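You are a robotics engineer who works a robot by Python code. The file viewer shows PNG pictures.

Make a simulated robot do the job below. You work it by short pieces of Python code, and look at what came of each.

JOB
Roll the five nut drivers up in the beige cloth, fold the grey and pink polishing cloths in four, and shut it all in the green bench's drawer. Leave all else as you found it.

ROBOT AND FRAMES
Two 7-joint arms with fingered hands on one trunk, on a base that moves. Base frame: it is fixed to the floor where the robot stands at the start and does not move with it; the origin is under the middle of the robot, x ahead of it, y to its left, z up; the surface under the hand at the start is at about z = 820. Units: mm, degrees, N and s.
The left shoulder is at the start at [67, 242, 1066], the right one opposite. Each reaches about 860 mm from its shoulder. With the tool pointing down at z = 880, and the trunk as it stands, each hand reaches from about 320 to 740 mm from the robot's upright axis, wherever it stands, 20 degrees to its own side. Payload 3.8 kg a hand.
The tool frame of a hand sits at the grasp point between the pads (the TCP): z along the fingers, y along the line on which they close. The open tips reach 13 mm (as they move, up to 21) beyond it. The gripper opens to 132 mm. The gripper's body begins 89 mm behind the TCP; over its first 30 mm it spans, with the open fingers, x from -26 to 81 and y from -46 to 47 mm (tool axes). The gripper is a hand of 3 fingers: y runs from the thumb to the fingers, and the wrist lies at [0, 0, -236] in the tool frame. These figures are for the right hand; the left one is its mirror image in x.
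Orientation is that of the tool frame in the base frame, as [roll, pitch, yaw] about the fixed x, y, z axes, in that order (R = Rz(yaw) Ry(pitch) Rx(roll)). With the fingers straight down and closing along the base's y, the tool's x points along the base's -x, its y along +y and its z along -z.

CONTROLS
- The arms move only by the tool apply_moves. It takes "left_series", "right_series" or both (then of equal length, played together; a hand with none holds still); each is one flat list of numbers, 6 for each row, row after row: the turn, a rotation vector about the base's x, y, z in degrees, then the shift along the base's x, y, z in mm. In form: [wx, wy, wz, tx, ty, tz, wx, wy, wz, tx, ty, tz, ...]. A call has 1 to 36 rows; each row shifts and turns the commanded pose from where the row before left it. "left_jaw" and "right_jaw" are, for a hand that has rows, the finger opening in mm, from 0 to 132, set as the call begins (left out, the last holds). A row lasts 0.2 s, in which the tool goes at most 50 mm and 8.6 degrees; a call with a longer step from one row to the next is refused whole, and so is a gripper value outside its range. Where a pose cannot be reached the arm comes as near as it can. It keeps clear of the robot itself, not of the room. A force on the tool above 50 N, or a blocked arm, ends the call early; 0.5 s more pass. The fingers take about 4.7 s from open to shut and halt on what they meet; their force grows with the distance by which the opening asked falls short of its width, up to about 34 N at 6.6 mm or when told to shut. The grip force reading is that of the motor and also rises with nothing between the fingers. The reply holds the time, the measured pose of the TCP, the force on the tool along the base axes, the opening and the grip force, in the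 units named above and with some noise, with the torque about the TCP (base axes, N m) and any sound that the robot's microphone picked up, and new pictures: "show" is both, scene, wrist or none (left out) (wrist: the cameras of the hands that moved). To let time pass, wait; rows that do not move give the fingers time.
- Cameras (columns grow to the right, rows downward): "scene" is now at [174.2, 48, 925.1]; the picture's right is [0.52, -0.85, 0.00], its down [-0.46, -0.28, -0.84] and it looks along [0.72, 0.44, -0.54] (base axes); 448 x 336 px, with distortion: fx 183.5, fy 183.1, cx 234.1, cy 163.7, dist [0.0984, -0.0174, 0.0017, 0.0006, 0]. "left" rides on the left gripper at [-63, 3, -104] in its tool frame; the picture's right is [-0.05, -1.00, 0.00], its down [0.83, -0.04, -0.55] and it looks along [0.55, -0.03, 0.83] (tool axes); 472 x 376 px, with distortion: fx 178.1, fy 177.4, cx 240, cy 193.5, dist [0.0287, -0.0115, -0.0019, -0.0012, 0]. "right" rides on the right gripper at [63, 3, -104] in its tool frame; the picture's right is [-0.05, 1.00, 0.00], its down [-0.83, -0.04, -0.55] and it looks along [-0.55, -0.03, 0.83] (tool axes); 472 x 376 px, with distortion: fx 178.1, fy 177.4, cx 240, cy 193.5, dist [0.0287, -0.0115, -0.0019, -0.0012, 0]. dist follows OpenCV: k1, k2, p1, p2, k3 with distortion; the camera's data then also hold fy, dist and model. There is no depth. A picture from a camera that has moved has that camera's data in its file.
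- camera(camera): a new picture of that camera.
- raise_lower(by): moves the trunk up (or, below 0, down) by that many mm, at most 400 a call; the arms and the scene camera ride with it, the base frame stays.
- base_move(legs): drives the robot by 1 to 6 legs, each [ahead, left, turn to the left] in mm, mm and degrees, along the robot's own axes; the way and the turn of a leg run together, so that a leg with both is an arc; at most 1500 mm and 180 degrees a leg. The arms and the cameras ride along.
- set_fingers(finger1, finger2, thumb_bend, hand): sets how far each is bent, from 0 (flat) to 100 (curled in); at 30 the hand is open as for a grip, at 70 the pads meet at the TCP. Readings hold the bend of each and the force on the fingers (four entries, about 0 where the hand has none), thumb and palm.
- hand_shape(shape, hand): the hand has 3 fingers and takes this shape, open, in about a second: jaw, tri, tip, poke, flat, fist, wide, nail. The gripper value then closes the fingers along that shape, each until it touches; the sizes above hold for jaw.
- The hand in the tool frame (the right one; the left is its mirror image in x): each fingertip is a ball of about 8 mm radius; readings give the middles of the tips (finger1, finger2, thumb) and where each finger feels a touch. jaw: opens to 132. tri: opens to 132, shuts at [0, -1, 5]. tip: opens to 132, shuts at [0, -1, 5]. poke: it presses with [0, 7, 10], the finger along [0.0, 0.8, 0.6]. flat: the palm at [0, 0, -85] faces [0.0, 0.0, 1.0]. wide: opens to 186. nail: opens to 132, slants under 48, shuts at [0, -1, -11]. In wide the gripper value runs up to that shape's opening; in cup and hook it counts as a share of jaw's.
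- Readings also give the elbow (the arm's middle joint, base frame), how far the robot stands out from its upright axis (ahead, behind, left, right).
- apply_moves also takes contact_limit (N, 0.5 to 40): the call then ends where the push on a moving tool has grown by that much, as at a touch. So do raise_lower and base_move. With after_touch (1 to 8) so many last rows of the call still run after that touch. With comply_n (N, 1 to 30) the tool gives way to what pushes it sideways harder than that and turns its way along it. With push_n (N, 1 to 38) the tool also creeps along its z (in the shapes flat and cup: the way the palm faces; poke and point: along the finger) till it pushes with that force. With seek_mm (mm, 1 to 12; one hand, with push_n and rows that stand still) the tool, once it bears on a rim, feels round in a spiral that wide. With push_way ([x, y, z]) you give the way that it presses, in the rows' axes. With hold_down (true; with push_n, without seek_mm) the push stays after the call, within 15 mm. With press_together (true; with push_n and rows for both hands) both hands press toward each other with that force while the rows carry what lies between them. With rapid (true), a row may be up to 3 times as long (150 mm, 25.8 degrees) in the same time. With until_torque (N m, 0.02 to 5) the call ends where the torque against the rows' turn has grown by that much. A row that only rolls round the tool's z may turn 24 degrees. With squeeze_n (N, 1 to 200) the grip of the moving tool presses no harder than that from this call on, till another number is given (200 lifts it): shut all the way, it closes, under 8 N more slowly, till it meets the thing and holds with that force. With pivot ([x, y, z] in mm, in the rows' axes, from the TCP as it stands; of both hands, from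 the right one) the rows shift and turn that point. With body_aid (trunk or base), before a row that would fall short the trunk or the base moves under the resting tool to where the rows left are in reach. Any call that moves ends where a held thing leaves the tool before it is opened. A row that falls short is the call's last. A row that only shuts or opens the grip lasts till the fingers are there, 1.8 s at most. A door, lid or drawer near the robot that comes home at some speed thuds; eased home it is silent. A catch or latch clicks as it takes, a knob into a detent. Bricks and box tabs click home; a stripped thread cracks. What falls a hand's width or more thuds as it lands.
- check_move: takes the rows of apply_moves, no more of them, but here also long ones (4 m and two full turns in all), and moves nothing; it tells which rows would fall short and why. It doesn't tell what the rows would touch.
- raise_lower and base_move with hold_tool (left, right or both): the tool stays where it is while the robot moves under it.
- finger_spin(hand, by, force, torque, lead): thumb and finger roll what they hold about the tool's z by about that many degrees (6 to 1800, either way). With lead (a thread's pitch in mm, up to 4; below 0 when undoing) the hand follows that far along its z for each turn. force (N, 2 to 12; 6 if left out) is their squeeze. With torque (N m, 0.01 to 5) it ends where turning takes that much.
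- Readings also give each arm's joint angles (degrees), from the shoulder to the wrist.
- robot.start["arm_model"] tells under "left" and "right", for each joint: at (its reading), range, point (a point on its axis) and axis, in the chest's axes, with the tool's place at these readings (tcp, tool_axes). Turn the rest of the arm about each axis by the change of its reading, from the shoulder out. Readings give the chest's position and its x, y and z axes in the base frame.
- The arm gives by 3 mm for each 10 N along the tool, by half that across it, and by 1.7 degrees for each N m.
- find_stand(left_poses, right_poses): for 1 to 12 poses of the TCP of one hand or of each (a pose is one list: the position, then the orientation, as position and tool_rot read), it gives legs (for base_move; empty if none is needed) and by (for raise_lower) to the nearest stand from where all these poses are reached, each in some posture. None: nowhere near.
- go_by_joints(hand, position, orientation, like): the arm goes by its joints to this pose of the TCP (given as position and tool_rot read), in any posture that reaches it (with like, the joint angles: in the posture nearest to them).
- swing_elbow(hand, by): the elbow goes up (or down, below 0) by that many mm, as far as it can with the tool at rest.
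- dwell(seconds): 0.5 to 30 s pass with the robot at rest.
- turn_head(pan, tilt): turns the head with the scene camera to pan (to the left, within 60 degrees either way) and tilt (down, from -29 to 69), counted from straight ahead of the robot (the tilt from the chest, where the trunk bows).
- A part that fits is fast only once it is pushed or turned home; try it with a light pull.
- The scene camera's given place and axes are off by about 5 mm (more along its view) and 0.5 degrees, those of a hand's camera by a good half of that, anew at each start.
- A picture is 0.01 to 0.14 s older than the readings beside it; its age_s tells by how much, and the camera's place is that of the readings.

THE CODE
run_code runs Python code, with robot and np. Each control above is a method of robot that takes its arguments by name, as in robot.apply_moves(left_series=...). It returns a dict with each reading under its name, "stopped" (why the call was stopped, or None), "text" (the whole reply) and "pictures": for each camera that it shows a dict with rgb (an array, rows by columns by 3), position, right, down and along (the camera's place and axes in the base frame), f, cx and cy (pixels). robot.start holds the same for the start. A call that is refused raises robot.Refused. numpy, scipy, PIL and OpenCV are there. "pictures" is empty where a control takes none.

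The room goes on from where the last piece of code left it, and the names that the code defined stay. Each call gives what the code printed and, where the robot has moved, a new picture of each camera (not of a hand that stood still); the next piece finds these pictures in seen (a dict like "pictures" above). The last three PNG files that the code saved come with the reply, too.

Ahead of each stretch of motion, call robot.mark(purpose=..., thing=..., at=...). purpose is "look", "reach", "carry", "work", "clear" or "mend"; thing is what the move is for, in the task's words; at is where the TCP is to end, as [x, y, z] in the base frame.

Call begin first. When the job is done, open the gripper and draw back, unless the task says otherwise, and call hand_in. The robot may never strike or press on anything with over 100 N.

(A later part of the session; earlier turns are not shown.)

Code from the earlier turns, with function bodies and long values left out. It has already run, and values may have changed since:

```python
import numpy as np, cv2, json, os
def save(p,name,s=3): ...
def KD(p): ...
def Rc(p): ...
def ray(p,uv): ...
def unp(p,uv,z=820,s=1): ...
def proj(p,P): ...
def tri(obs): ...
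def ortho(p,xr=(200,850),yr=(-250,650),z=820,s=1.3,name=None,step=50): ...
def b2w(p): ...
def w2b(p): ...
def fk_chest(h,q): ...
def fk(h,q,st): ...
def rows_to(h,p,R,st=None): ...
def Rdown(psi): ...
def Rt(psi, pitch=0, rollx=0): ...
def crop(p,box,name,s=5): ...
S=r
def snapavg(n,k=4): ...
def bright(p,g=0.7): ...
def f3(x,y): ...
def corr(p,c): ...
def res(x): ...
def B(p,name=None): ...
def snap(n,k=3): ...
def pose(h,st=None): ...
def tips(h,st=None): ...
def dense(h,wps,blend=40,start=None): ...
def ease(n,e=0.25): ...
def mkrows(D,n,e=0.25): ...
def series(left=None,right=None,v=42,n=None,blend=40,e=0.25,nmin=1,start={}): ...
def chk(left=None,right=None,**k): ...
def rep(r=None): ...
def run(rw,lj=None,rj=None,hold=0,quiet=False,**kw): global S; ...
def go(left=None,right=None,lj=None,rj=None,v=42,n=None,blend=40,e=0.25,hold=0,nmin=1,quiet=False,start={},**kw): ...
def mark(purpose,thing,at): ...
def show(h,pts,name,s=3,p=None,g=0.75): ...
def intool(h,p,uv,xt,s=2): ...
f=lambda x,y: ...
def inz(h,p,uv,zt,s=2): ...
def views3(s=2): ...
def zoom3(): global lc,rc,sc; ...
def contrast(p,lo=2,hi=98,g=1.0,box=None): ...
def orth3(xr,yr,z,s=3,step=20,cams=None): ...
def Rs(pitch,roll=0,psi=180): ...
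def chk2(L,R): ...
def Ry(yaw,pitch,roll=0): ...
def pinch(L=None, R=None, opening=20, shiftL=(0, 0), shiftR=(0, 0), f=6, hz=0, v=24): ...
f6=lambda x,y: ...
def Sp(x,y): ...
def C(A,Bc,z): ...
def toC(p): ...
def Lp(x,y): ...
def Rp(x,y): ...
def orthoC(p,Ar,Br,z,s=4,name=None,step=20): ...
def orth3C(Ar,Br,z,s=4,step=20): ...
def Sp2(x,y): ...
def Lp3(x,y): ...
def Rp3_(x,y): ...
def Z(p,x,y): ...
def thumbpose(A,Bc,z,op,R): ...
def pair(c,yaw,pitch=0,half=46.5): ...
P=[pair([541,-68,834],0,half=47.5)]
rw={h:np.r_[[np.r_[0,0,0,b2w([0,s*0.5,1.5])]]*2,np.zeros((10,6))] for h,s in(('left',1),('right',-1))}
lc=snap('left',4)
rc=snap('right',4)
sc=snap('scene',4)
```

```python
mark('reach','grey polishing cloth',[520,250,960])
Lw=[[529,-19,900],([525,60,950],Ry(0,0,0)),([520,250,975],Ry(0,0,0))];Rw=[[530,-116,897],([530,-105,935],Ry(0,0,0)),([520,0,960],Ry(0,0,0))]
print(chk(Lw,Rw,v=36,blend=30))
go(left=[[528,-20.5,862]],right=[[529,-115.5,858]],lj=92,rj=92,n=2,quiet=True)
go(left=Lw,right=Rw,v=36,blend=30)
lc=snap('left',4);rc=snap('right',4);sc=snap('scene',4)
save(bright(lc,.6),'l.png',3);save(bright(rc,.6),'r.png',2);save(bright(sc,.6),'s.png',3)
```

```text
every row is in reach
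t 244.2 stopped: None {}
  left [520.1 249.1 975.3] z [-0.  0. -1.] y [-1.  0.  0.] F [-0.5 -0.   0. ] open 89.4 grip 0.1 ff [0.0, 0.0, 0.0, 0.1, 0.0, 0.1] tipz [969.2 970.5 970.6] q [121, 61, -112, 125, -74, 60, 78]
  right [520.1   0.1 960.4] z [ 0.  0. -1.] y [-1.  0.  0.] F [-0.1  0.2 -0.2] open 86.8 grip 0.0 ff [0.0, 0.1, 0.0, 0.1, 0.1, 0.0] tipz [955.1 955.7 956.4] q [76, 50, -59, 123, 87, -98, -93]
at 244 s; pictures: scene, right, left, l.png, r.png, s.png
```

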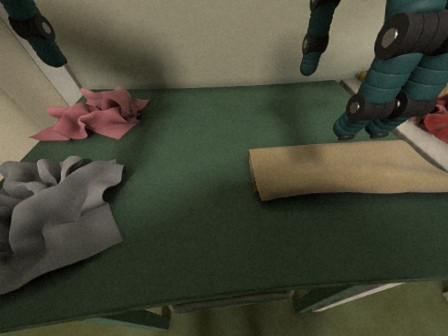

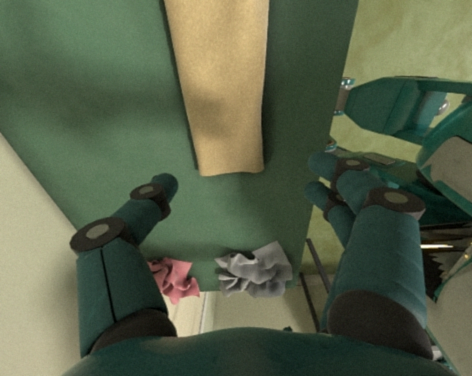

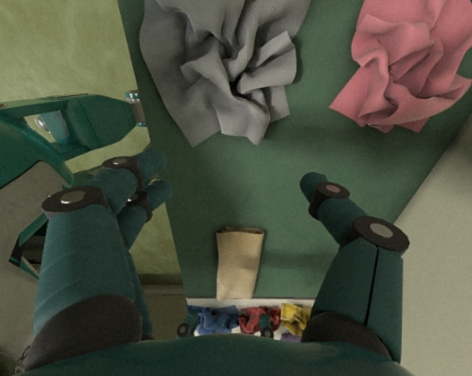

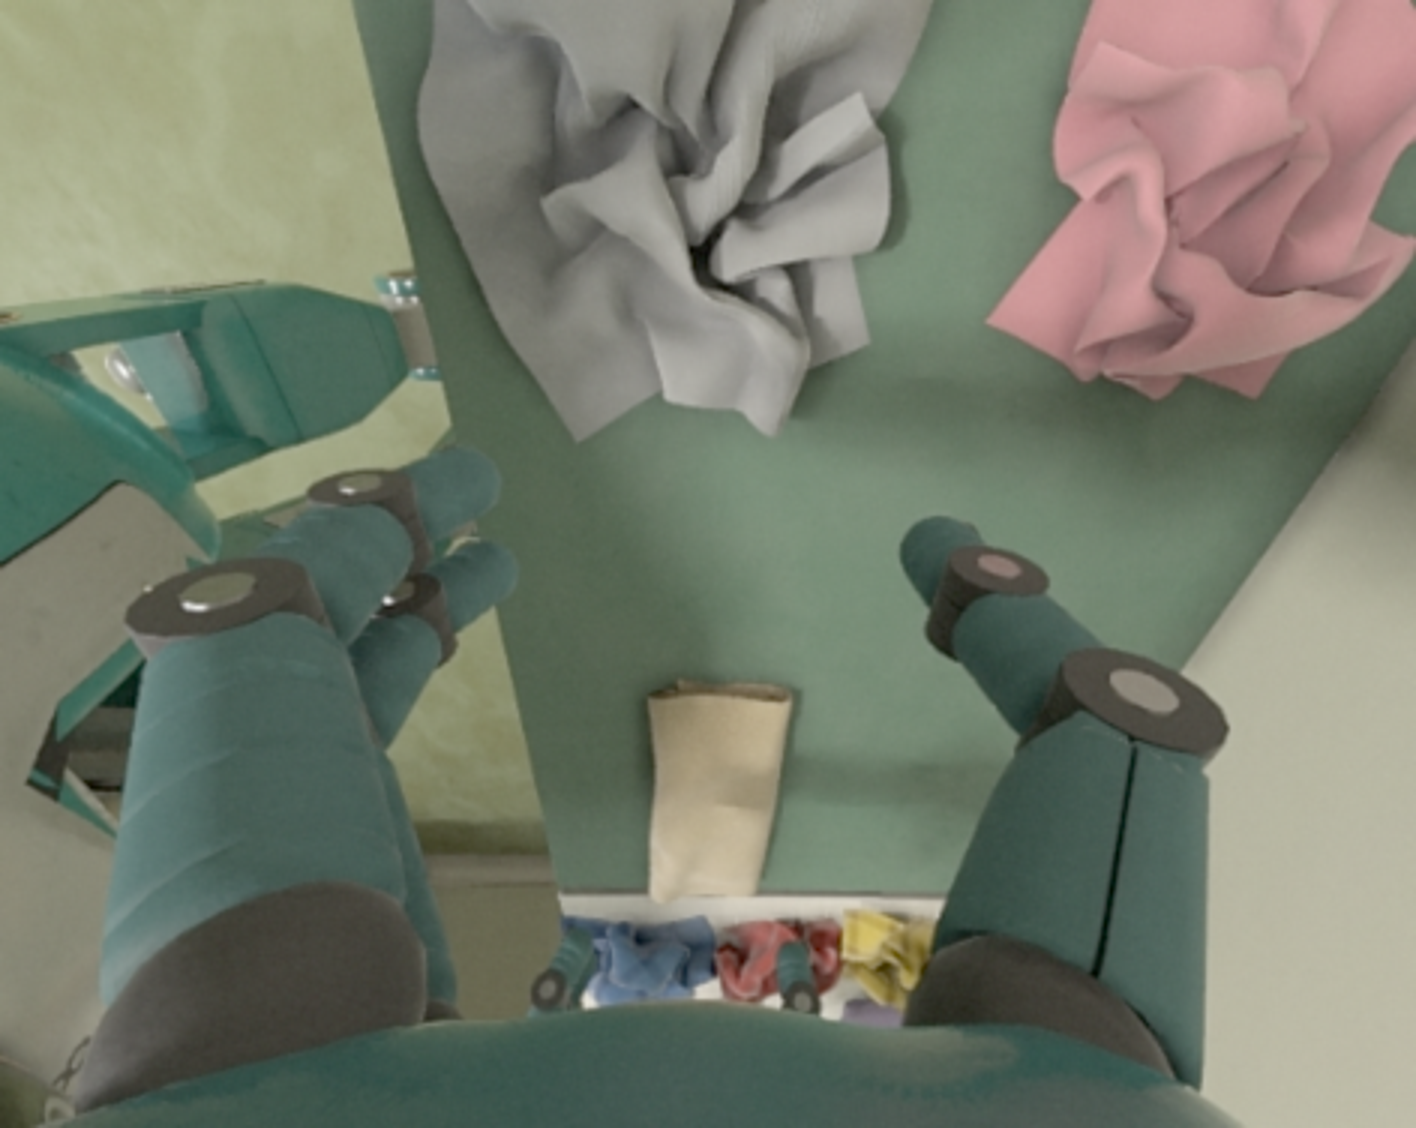

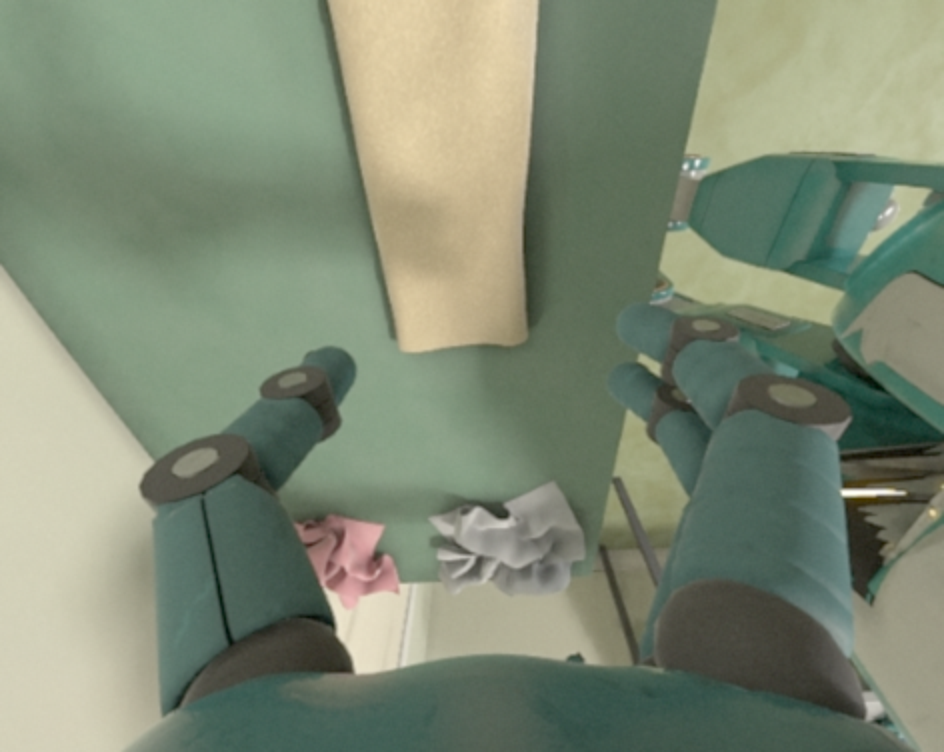

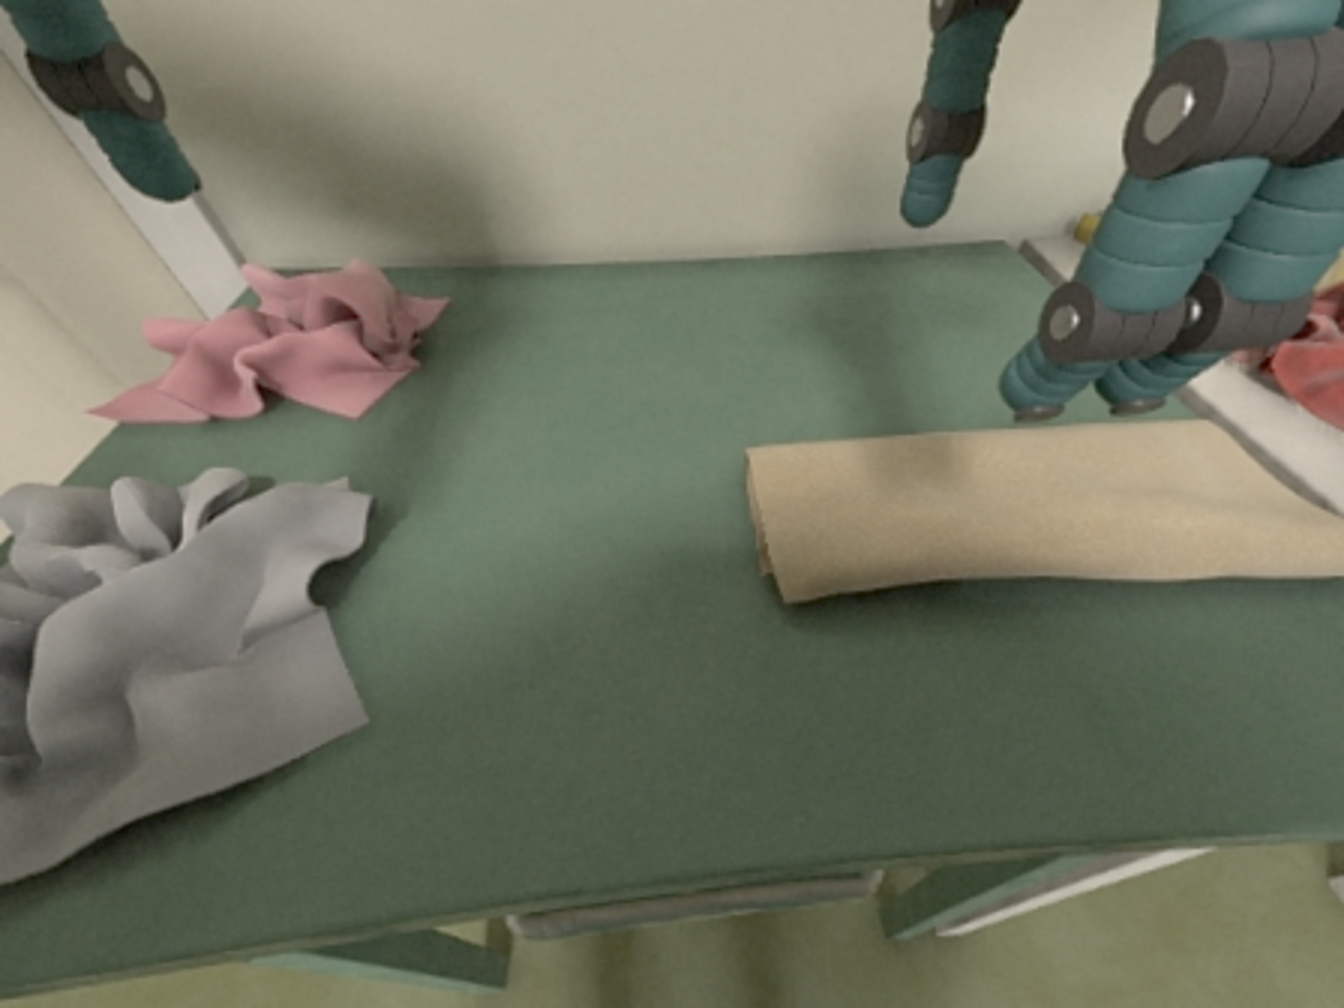

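```python
lc=snap('left',8)
ortho(contrast(lc,g=.9),(400,640),(200,420),z=819,s=4.5,name='o_l.png',step=20)
ortho(contrast(sc,g=.9),(400,640),(200,420),z=819,s=4.5,name='o_s.png',step=20)
crop(bright(lc,.7),(170,50,310,160),'l.png',8)
print(unp(lc,[(577,440),(868,343),(988,322),(1257,397)],819,3).round(1), unp(sc,[(368,720),(347,478),(358,418),(449,298)],819,3).round(1))
```

```text
[[453.  222.6 819. ]
 [586.6 273.8 819. ]
 [636.9 284.5 819. ]
 [772.5 259.  819. ]] [[458.4 219.9 819. ]
 [591.  270.7 819. ]
 [641.5 280.5 819. ]
 [781.4 257.3 819. ]]
at 244 s; pictures: o_l.png, o_s.png, l.png
```

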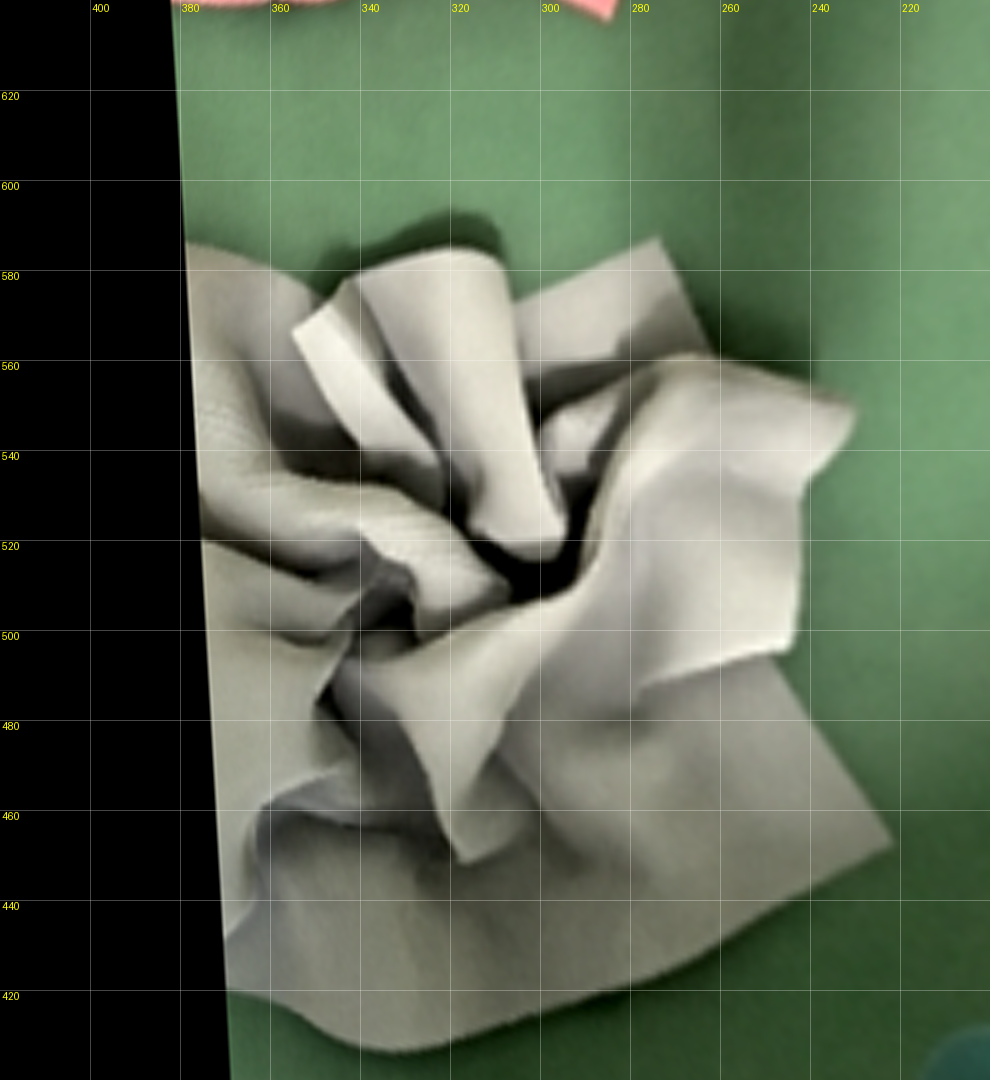

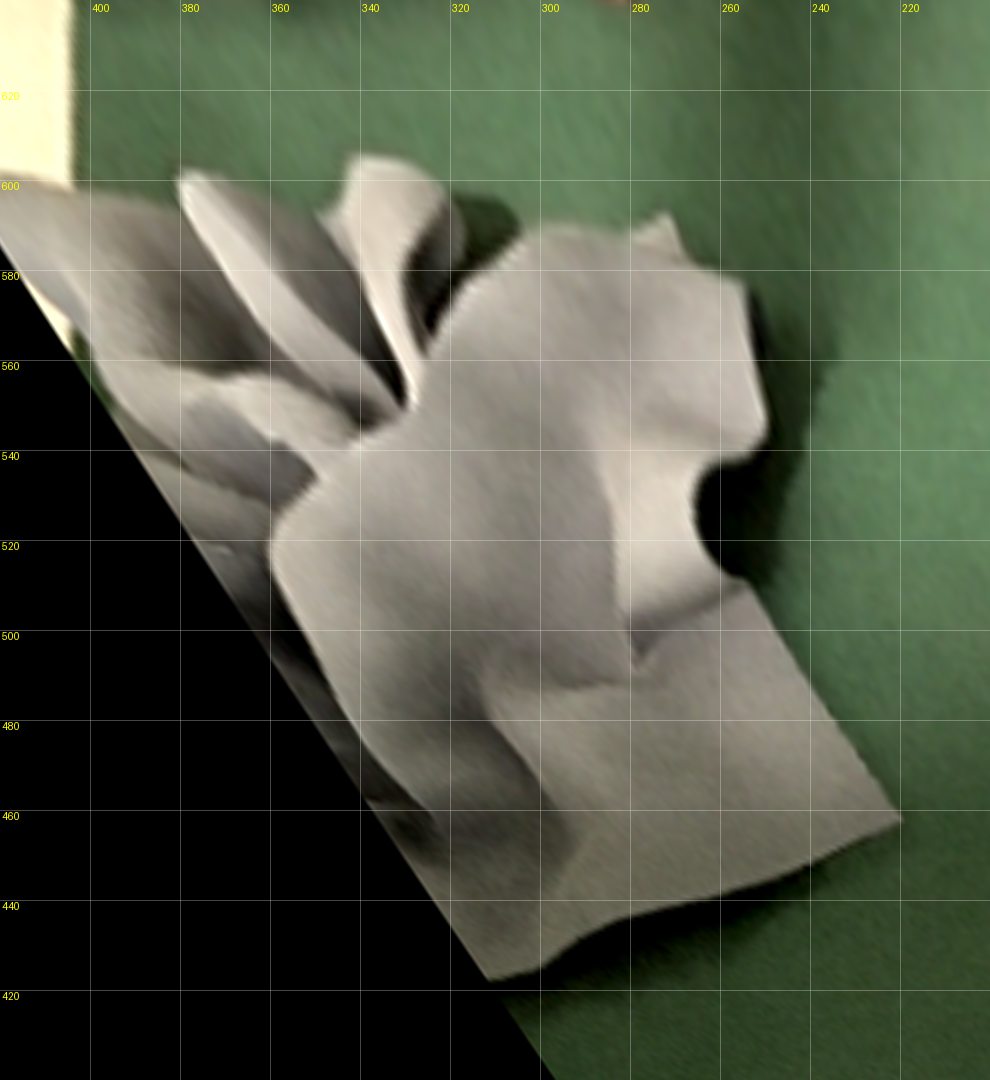

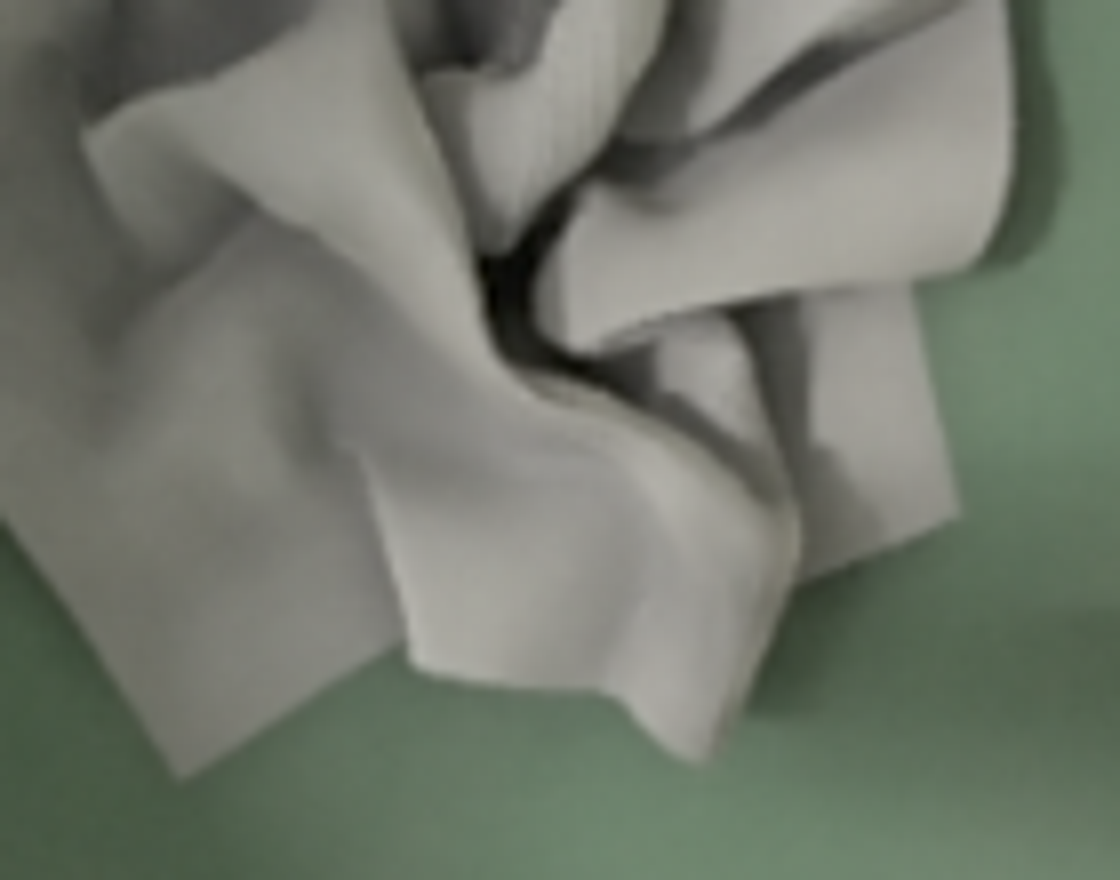

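```python
def hd(a): return np.array([np.cos(np.radians(a)),np.sin(np.radians(a)),0])
G1=np.array([456,221,0.]);pG=G1+24*hd(76)
Rw=[([490,130,930],Rdown(130)),([pG[0],pG[1]-8,885],Rdown(80)),([pG[0],pG[1],862],Rdown(76))]
Lw=[([600,280,960],Rdown(170)),([610,290,935],Rdown(165))]
print(chk(Lw,Rw,v=36,blend=30))
mark('reach','grey polishing cloth',[pG[0],pG[1],833])
go(left=Lw,right=Rw,lj=18,rj=18,v=36,blend=30)
lc=snap('left',4);rc=snap('right',4)
ortho(contrast(rc,g=.9),(400,560),(180,330),z=819,s=5,name='o_r.png',step=20);save(bright(rc,.6),'r.png',2);save(bright(lc,.6),'l.png',2)
```

```text
every row is in reach
t 248.2 stopped: None {}
  left [610.5 290.3 935. ] z [-0. -0. -1.] y [-0.97  0.26  0.  ] F [-0.1  0.   0.4] open 18.5 grip 0.0 ff [0.0, 0.1, 0.0, 0.0, 0.1, 0.1] tipz [930.  929.7 931.6] q [111, 59, -112, 107, -74, 60, 45]
  right [462.1 243.8 861.8] z [-0.  0. -1.] y [ 0.24  0.97 -0.  ] F [-0.   0.2  0. ] open 18.5 grip 0.0 ff [0.0, 0.1, 0.0, 0.0, 0.0, 0.0] tipz [855.9 857.2 857.8] q [80, 5, -73, 93, 70, -94, 25]
at 248 s; pictures: scene, right, left, o_r.png, r.png, l.png
```

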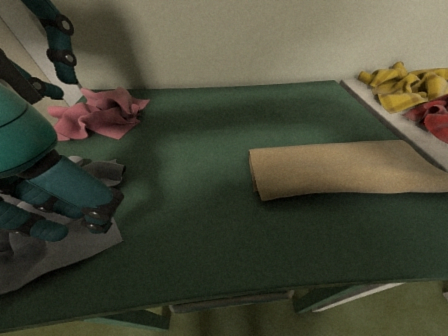

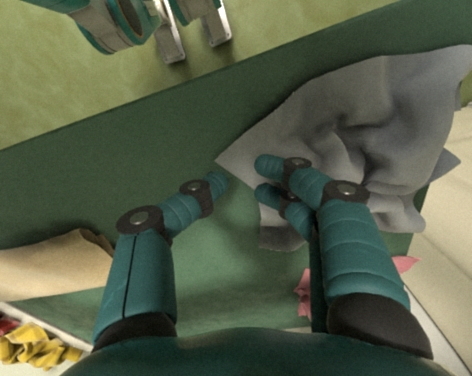

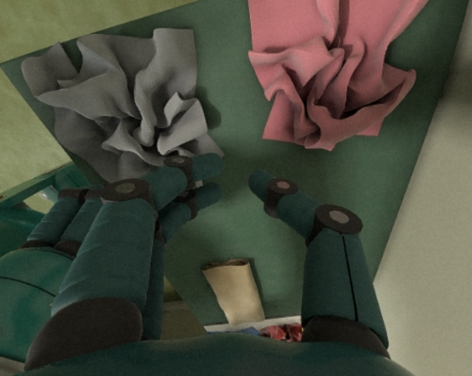

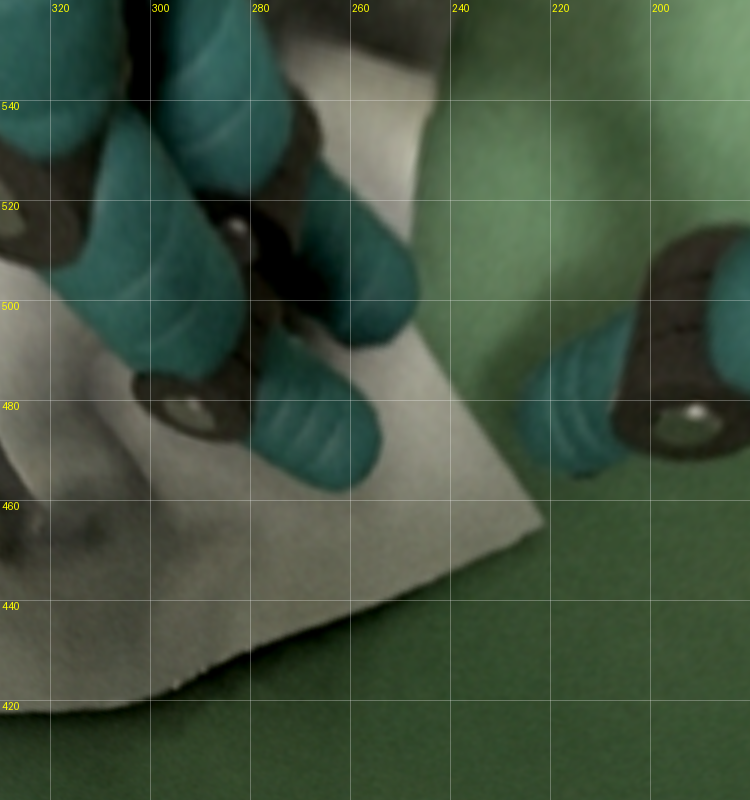

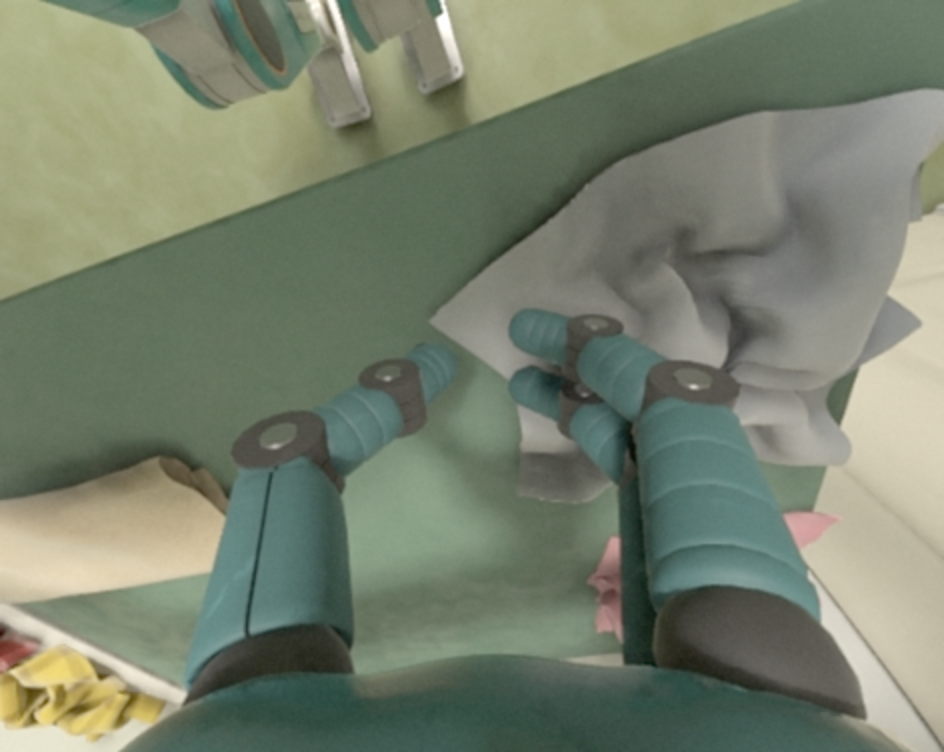

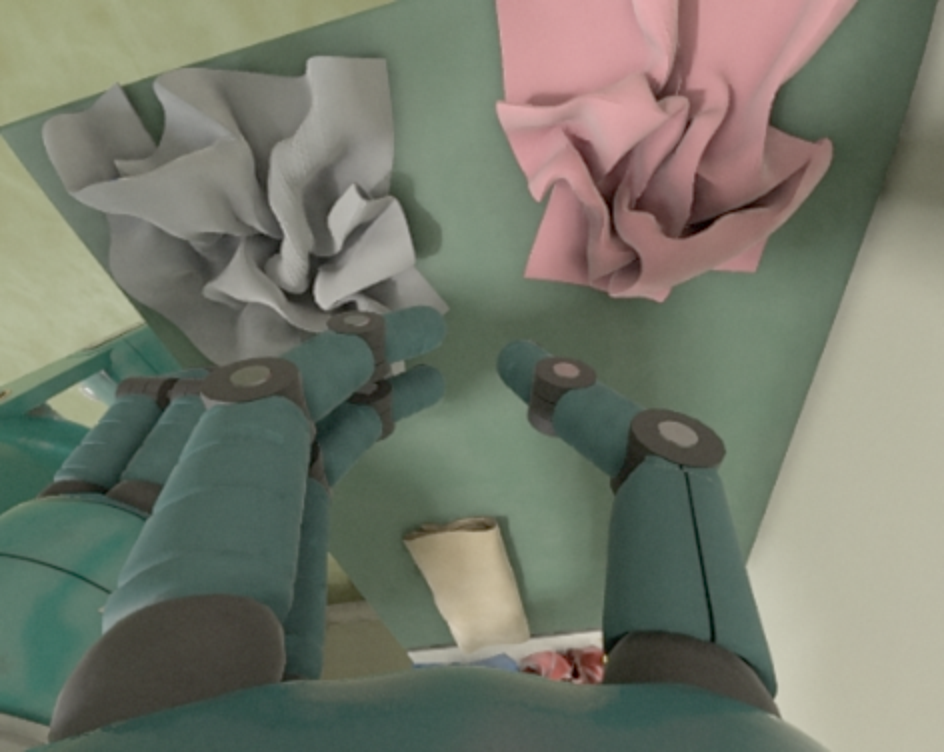

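```python
def press_close(hs,f=6,n=5):
    run({h:np.zeros((3,6)) for h in hs},push_n=f,quiet=True)
    run({h:np.zeros((n,6)) for h in hs},lj=0 if 'left' in hs else None,rj=0 if 'right' in hs else None,push_n=f,squeeze_n=20)
mark('work','grey polishing cloth',[pG[0],pG[1],832])
go(right=[[pG[0],pG[1]+.5,833.5]],v=14,quiet=True)
press_close(['right'])
go(right=[[pG[0]-2,pG[1]-10,852],([445,150,880],Rdown(95))],v=20,blend=20)
lc=snap('left',4);rc=snap('right',4);sc=snap('scene',4)
save(bright(rc,.6),'r.png',2);save(bright(lc,.6),'l.png',2);save(bright(sc,.6),'s.png',2)
```

```text
t 252.9 stopped: None {}
  left [610.2 290.2 935.8] z [ 0. -0. -1.] y [-0.97  0.26 -0.  ] F [0.1 0.2 0.4] open 18.5 grip 0.1 ff [0.0, 0.1, 0.0, 0.0, 0.0, 0.0] tipz [930.8 930.5 932.4] q [111, 59, -112, 107, -74, 60, 45]
  right [461.5 245.2 831. ] z [ 0.  0. -1.] y [0.24 0.97 0.  ] F [-0.5 -0.6  7.1] open 0.0 grip 19.9 ff [0.1, 0.0, 0.1, 0.0, 0.0, 0.1] tipz [829.1 828.4 830.1] q [77, 4, -76, 91, 67, -91, 24]
t 255.1 stopped: None {}
  left [610.2 290.4 936.8] z [ 0. -0. -1.] y [-0.97  0.26 -0.  ] F [0.3 0.1 0.8] open 18.5 grip 0.1 ff [0.0, 0.0, 0.1, 0.0, 0.1, 0.1] tipz [931.8 931.5 933.4] q [111, 60, -112, 107, -74, 60, 45]
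  right [445.2 149.3 878.1] z [ 0.01 -0.   -1.  ] y [-0.09  1.   -0.  ] F [-0.5  0.1 -0.1] open 0.0 grip 3.5 ff [0.0, 0.0, 0.1, 0.0, 0.0, 0.1] tipz [876.  874.2 876.4] q [77, 21, -73, 115, 73, -96, 12]
at 255 s; pictures: scene, right, r.png, l.png, s.png
```

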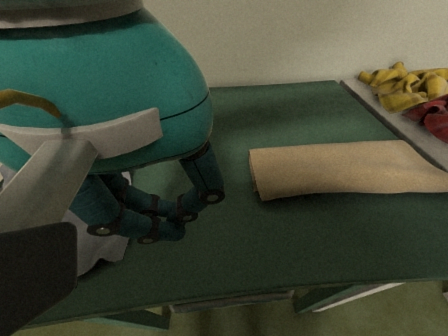

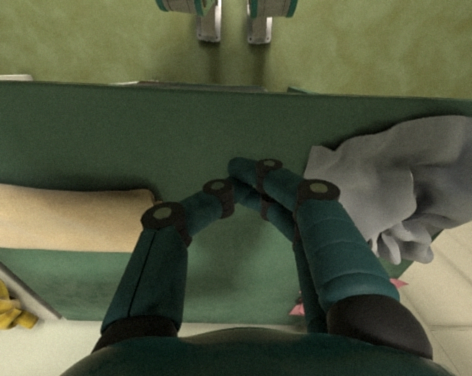

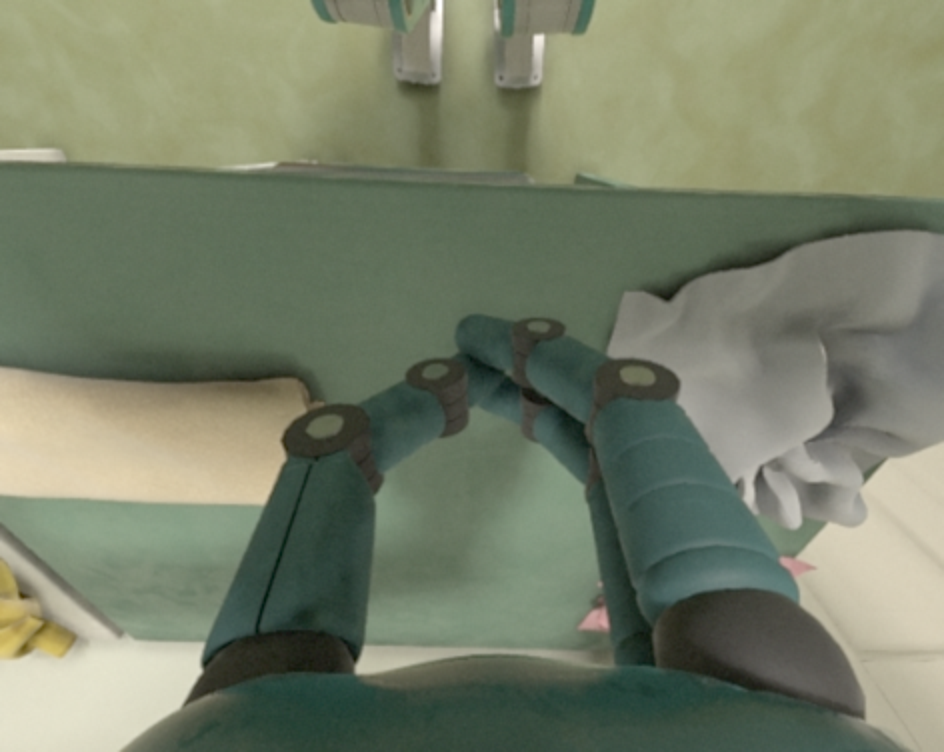

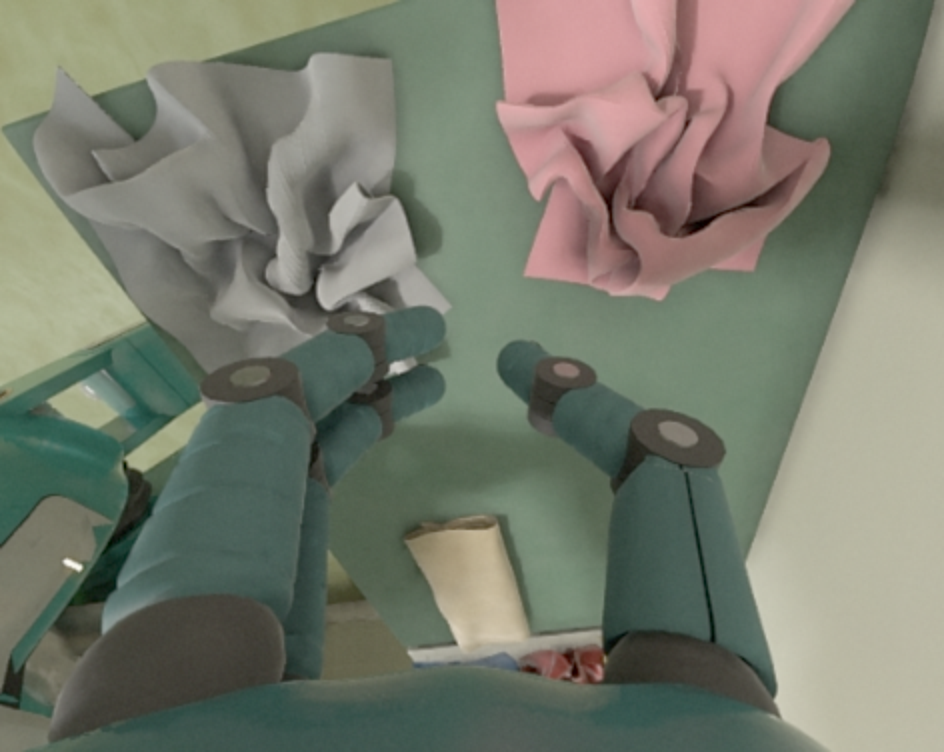

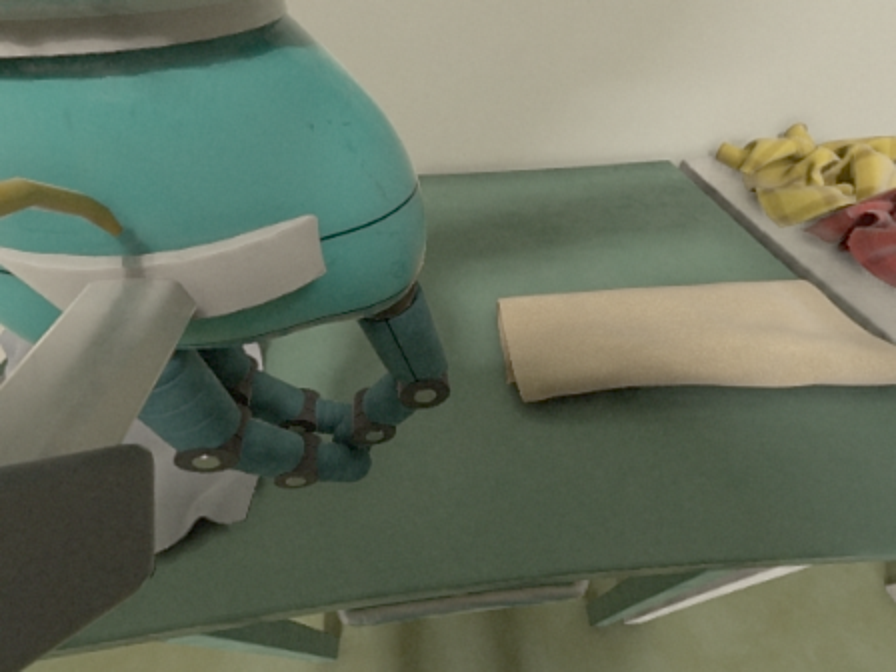

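```python
print(S['text'])
ortho(contrast(rc,g=.9),(400,560),(180,330),z=819,s=5,name='o_r.png',step=20);ortho(contrast(lc,g=.9),(400,640),(200,420),z=819,s=4.5,name='o_l.png',step=20)
crop(bright(rc,.6),(280,100,472,280),'r.png',5)
```

```text
time: 255.1
left_position: [500.2, 454.4, 936.8]
left_tool_rot: [-179.9, -0.1, -88.1]
left_force: [0.3, 0.2, 0.8]
left_wrist_torque: [-0.04, 0.05, 0.0]
left_opening: 18.5
left_gripper_force: 0.1
left_shape: jaw
left_bend: [65.0, 65.0, 64.0]
left_finger forces: [0.0, 0.0, 0.1, 0.0, 0.1, 0.1]
left_fingertips: [[-11.3, 16.7, 5.0], [12.6, 16.9, 5.3], [-0.1, -18.0, 3.4]]
left_joint angles: [111.1, 59.5, -112.0, 106.8, -74.2, 60.3, 45.2]
left_elbow: [289.0, 615.0, 1313.1]
right_position: [383.0, 271.6, 878.1]
right_tool_rot: [-179.9, 0.3, -158.1]
right_force: [-0.5, 0.0, -0.1]
right_wrist_torque: [-0.01, -0.09, 0.0]
right_opening: 0.0
right_gripper_force: 3.5
right_shape: jaw
right_bend: [74.0, 72.0, 72.0]
right_finger forces: [0.0, 0.0, 0.1, 0.0, 0.0, 0.1]
right_fingertips: [[11.9, -0.9, 2.0], [-12.5, 1.3, 4.0], [0.4, -1.1, 1.7]]
right_joint angles: [77.2, 20.7, -73.1, 115.1, 72.7, -95.6, 12.2]
right_elbow: [525.0, 9.9, 1095.0]
right joints allow a turn about the tool's z of: [170.0, -180.0]
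trunk travel left (down, up): [-482.0, -1.0]
robot x, y, heading: [135.5, 153.6, 17.1]
stands out: [500.0, 280.0, 470.0, 320.0]
chest position: [118.1, 146.3, 1183.9]
chest axes: [[0.9504, 0.2883, -0.1168], [-0.2903, 0.9569, -0.0001], [0.1118, 0.034, 0.9932]]
head pan, tilt: [-5.0, 48.1]
at 255 s; pictures: o_r.png, o_l.png, r.png
```

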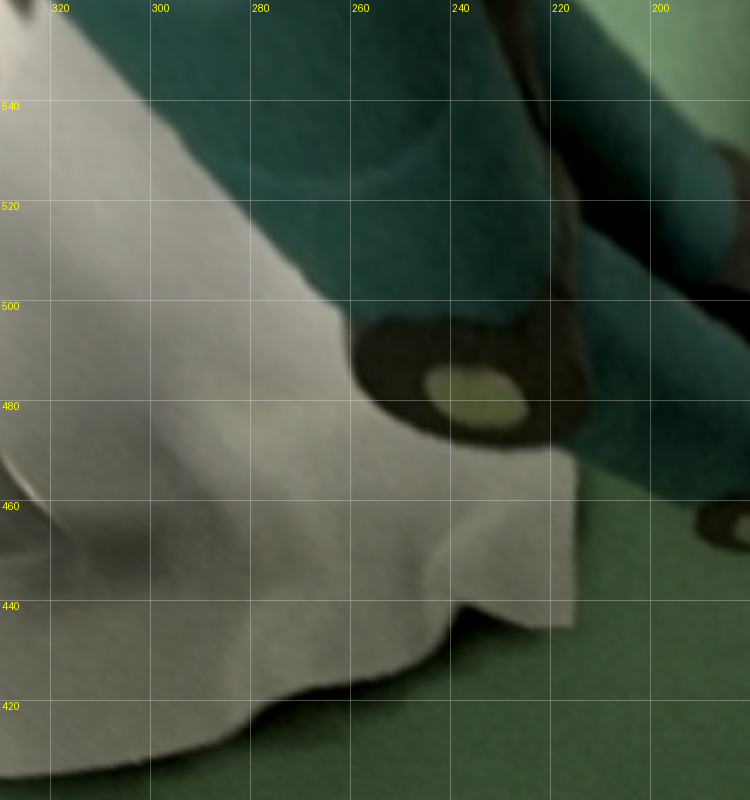

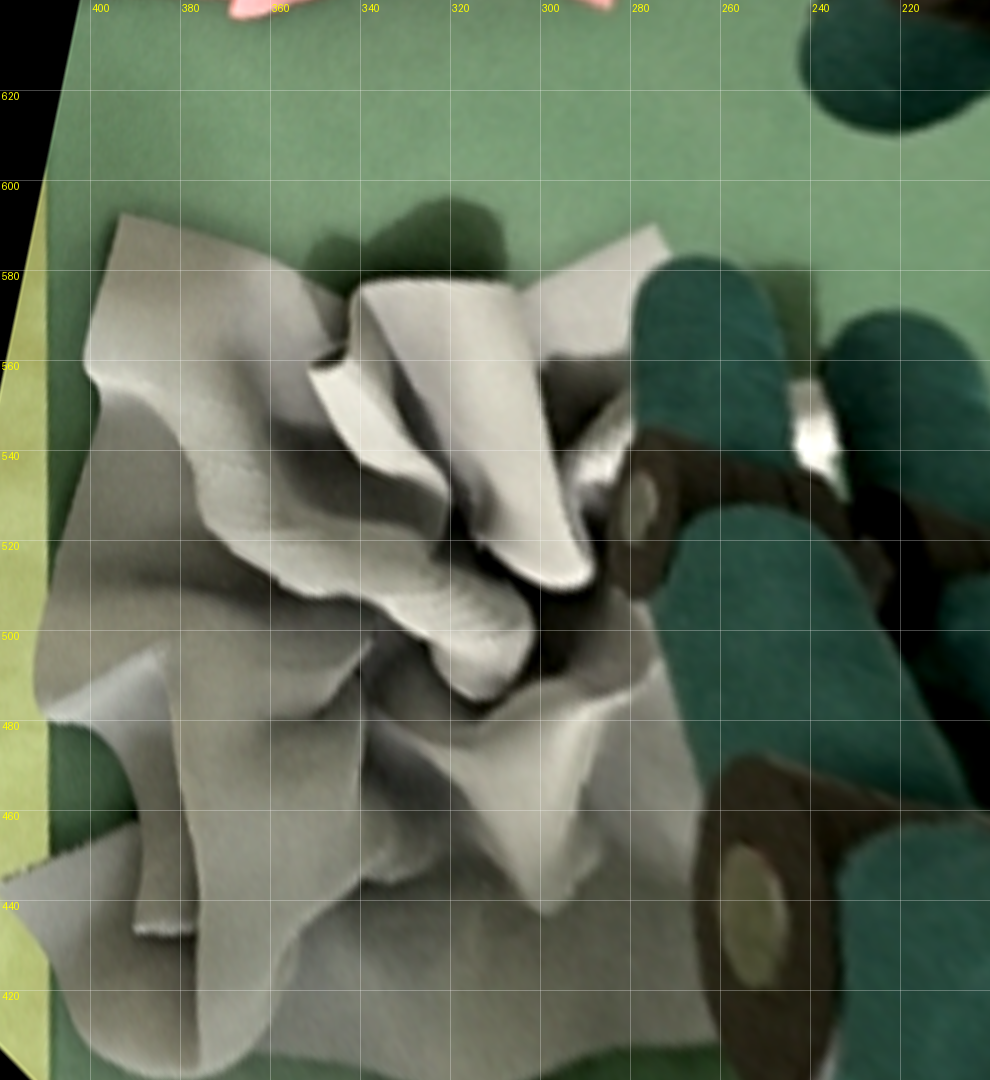

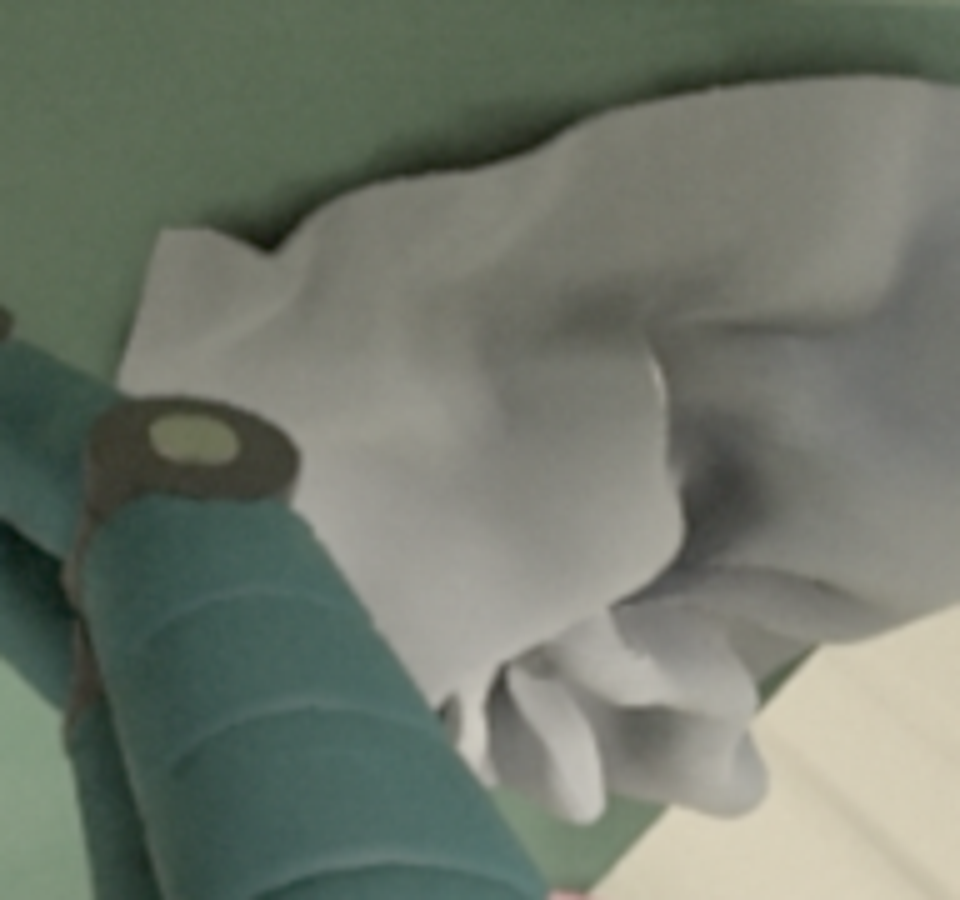

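```python
G1=np.array([435,215,0.]);pG=G1+37*hd(54)
mark('mend','grey polishing cloth',[pG[0],pG[1],832])
Rw=[([pG[0]-2,pG[1]-18,866],Rdown(62)),([pG[0],pG[1],852],Rdown(58)),[pG[0],pG[1],833.5]]
print(chk(None,Rw,v=20,blend=15))
go(right=Rw,rj=32,v=20,blend=15,quiet=True)
run({'right':np.zeros((3,6))},push_n=6)
rc=snap('right',4);crop(bright(rc,.6),(150,100,340,260),'r0.png',4)
run({'right':np.zeros((8,6))},rj=0,push_n=6,squeeze_n=12)
print(S['right_fingertips'],S['right_bend'])
rc=snap('right',4);crop(bright(rc,.6),(150,100,340,260),'r.png',4)
```

```text
every row is in reach
t 259.2 stopped: None {}
  left [610.  290.3 936.3] z [-0. -0. -1.] y [-0.97  0.26  0.  ] F [0.2 0.  0.5] open 18.5 grip 0.1 ff [0.0, 0.0, 0.0, 0.0, 0.0, 0.1] tipz [931.3 931.  932.9] q [111, 60, -112, 107, -74, 60, 45]
  right [457.4 245.6 833.1] z [ 0.    0.01 -1.  ] y [0.53 0.85 0.01] F [0.8 0.3 6.2] open 33.5 grip 0.0 ff [0.0, 0.1, 0.1, 0.0, 0.1, 0.0] tipz [827.5 828.7 828.7] q [75, 4, -74, 92, 65, -93, 42]
t 263.1 stopped: None {}
  left [610.  290.3 936.9] z [ 0. -0. -1.] y [-0.97  0.26 -0.  ] F [0.1 0.1 0.5] open 18.5 grip 0.1 ff [0.0, 0.1, 0.0, 0.0, 0.0, 0.1] tipz [931.9 931.6 933.5] q [111, 60, -112, 107, -74, 60, 45]
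  right [456.8 245.2 834. ] z [-0.  0. -1.] y [0.53 0.85 0.  ] F [-0.  -0.4  4.7] open 0.0 grip 11.8 ff [0.0, 0.1, 0.0, 0.0, 1.8, 0.1] tipz [828.  828.5 829.9] q [75, 3, -74, 92, 66, -94, 42]
[[12.6, 7.5, 6.1], [-12.0, 7.1, 5.5], [-0.9, -7.4, 4.1]] [70.0, 70.0, 70.0]
at 263 s; pictures: scene, right, r0.png, r.png
```

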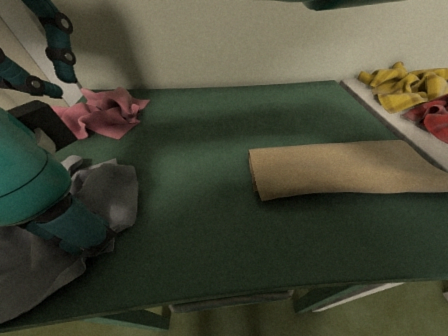

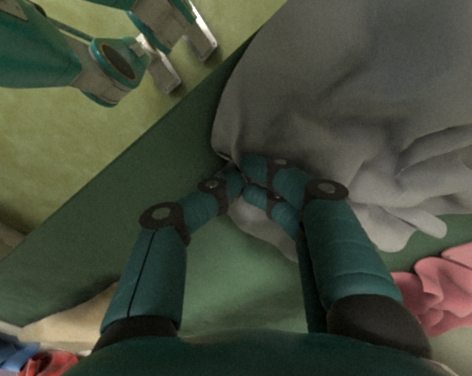

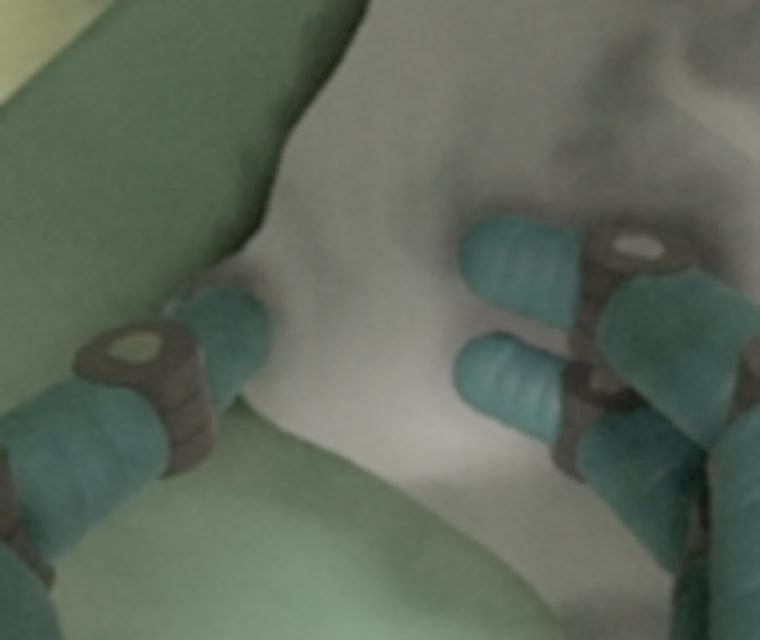

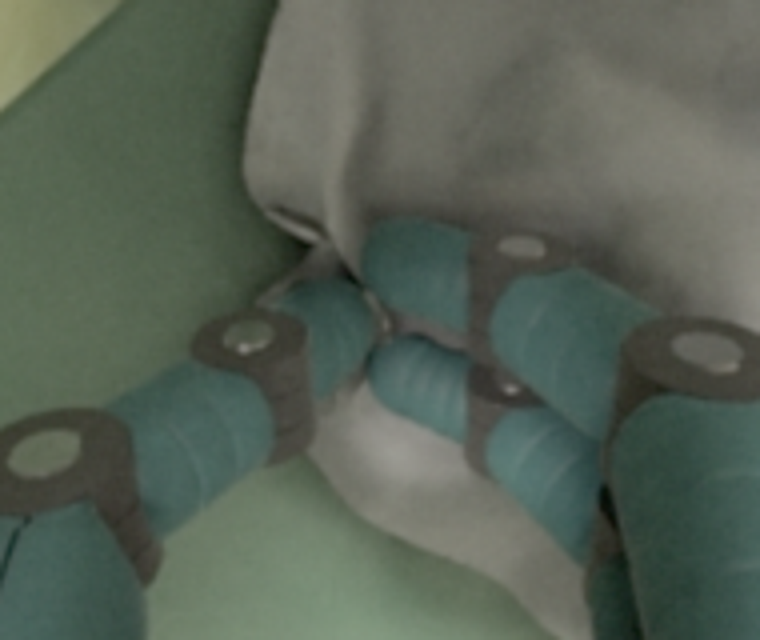

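```python
mark('work','grey polishing cloth',[470,165,885])
go(right=[[457,240,856],([470,165,885],Rdown(70))],v=16,blend=20)
print(S['right_fingertips'],S['right_bend'])
lc=snap('left',4);rc=snap('right',4)
save(bright(rc,.6),'r.png',2);save(bright(lc,.6),'l.png',2);ortho(contrast(lc,g=.9),(400,640),(130,420),z=819,s=3.5,name='o_l.png',step=20)
```

```text
t 265.2 stopped: None {}
  left [610.3 290.3 939.4] z [ 0.01 -0.   -1.  ] y [-0.97  0.26 -0.01] F [-0.1 -0.3  0.5] open 18.5 grip 0.0 ff [0.1, 0.1, 0.0, 0.0, 0.1, 0.0] tipz [934.3 934.  936.2] q [111, 60, -112, 107, -75, 60, 46]
  right [469.9 164.7 882.8] z [-0. -0. -1.] y [ 0.34  0.94 -0.  ] F [-0.3  0.5 -0.2] open 0.0 grip 12.2 ff [0.0, 0.0, 0.1, 0.1, 0.0, 0.0] tipz [876.7 878.7 878.8] q [76, 18, -69, 108, 72, -98, 32]
[[12.6, 7.5, 6.1], [-12.1, 3.2, 4.1], [-0.5, -5.5, 4.0]] [70.0, 72.0, 70.0]
at 265 s; pictures: scene, right, r.png, l.png, o_l.png
```

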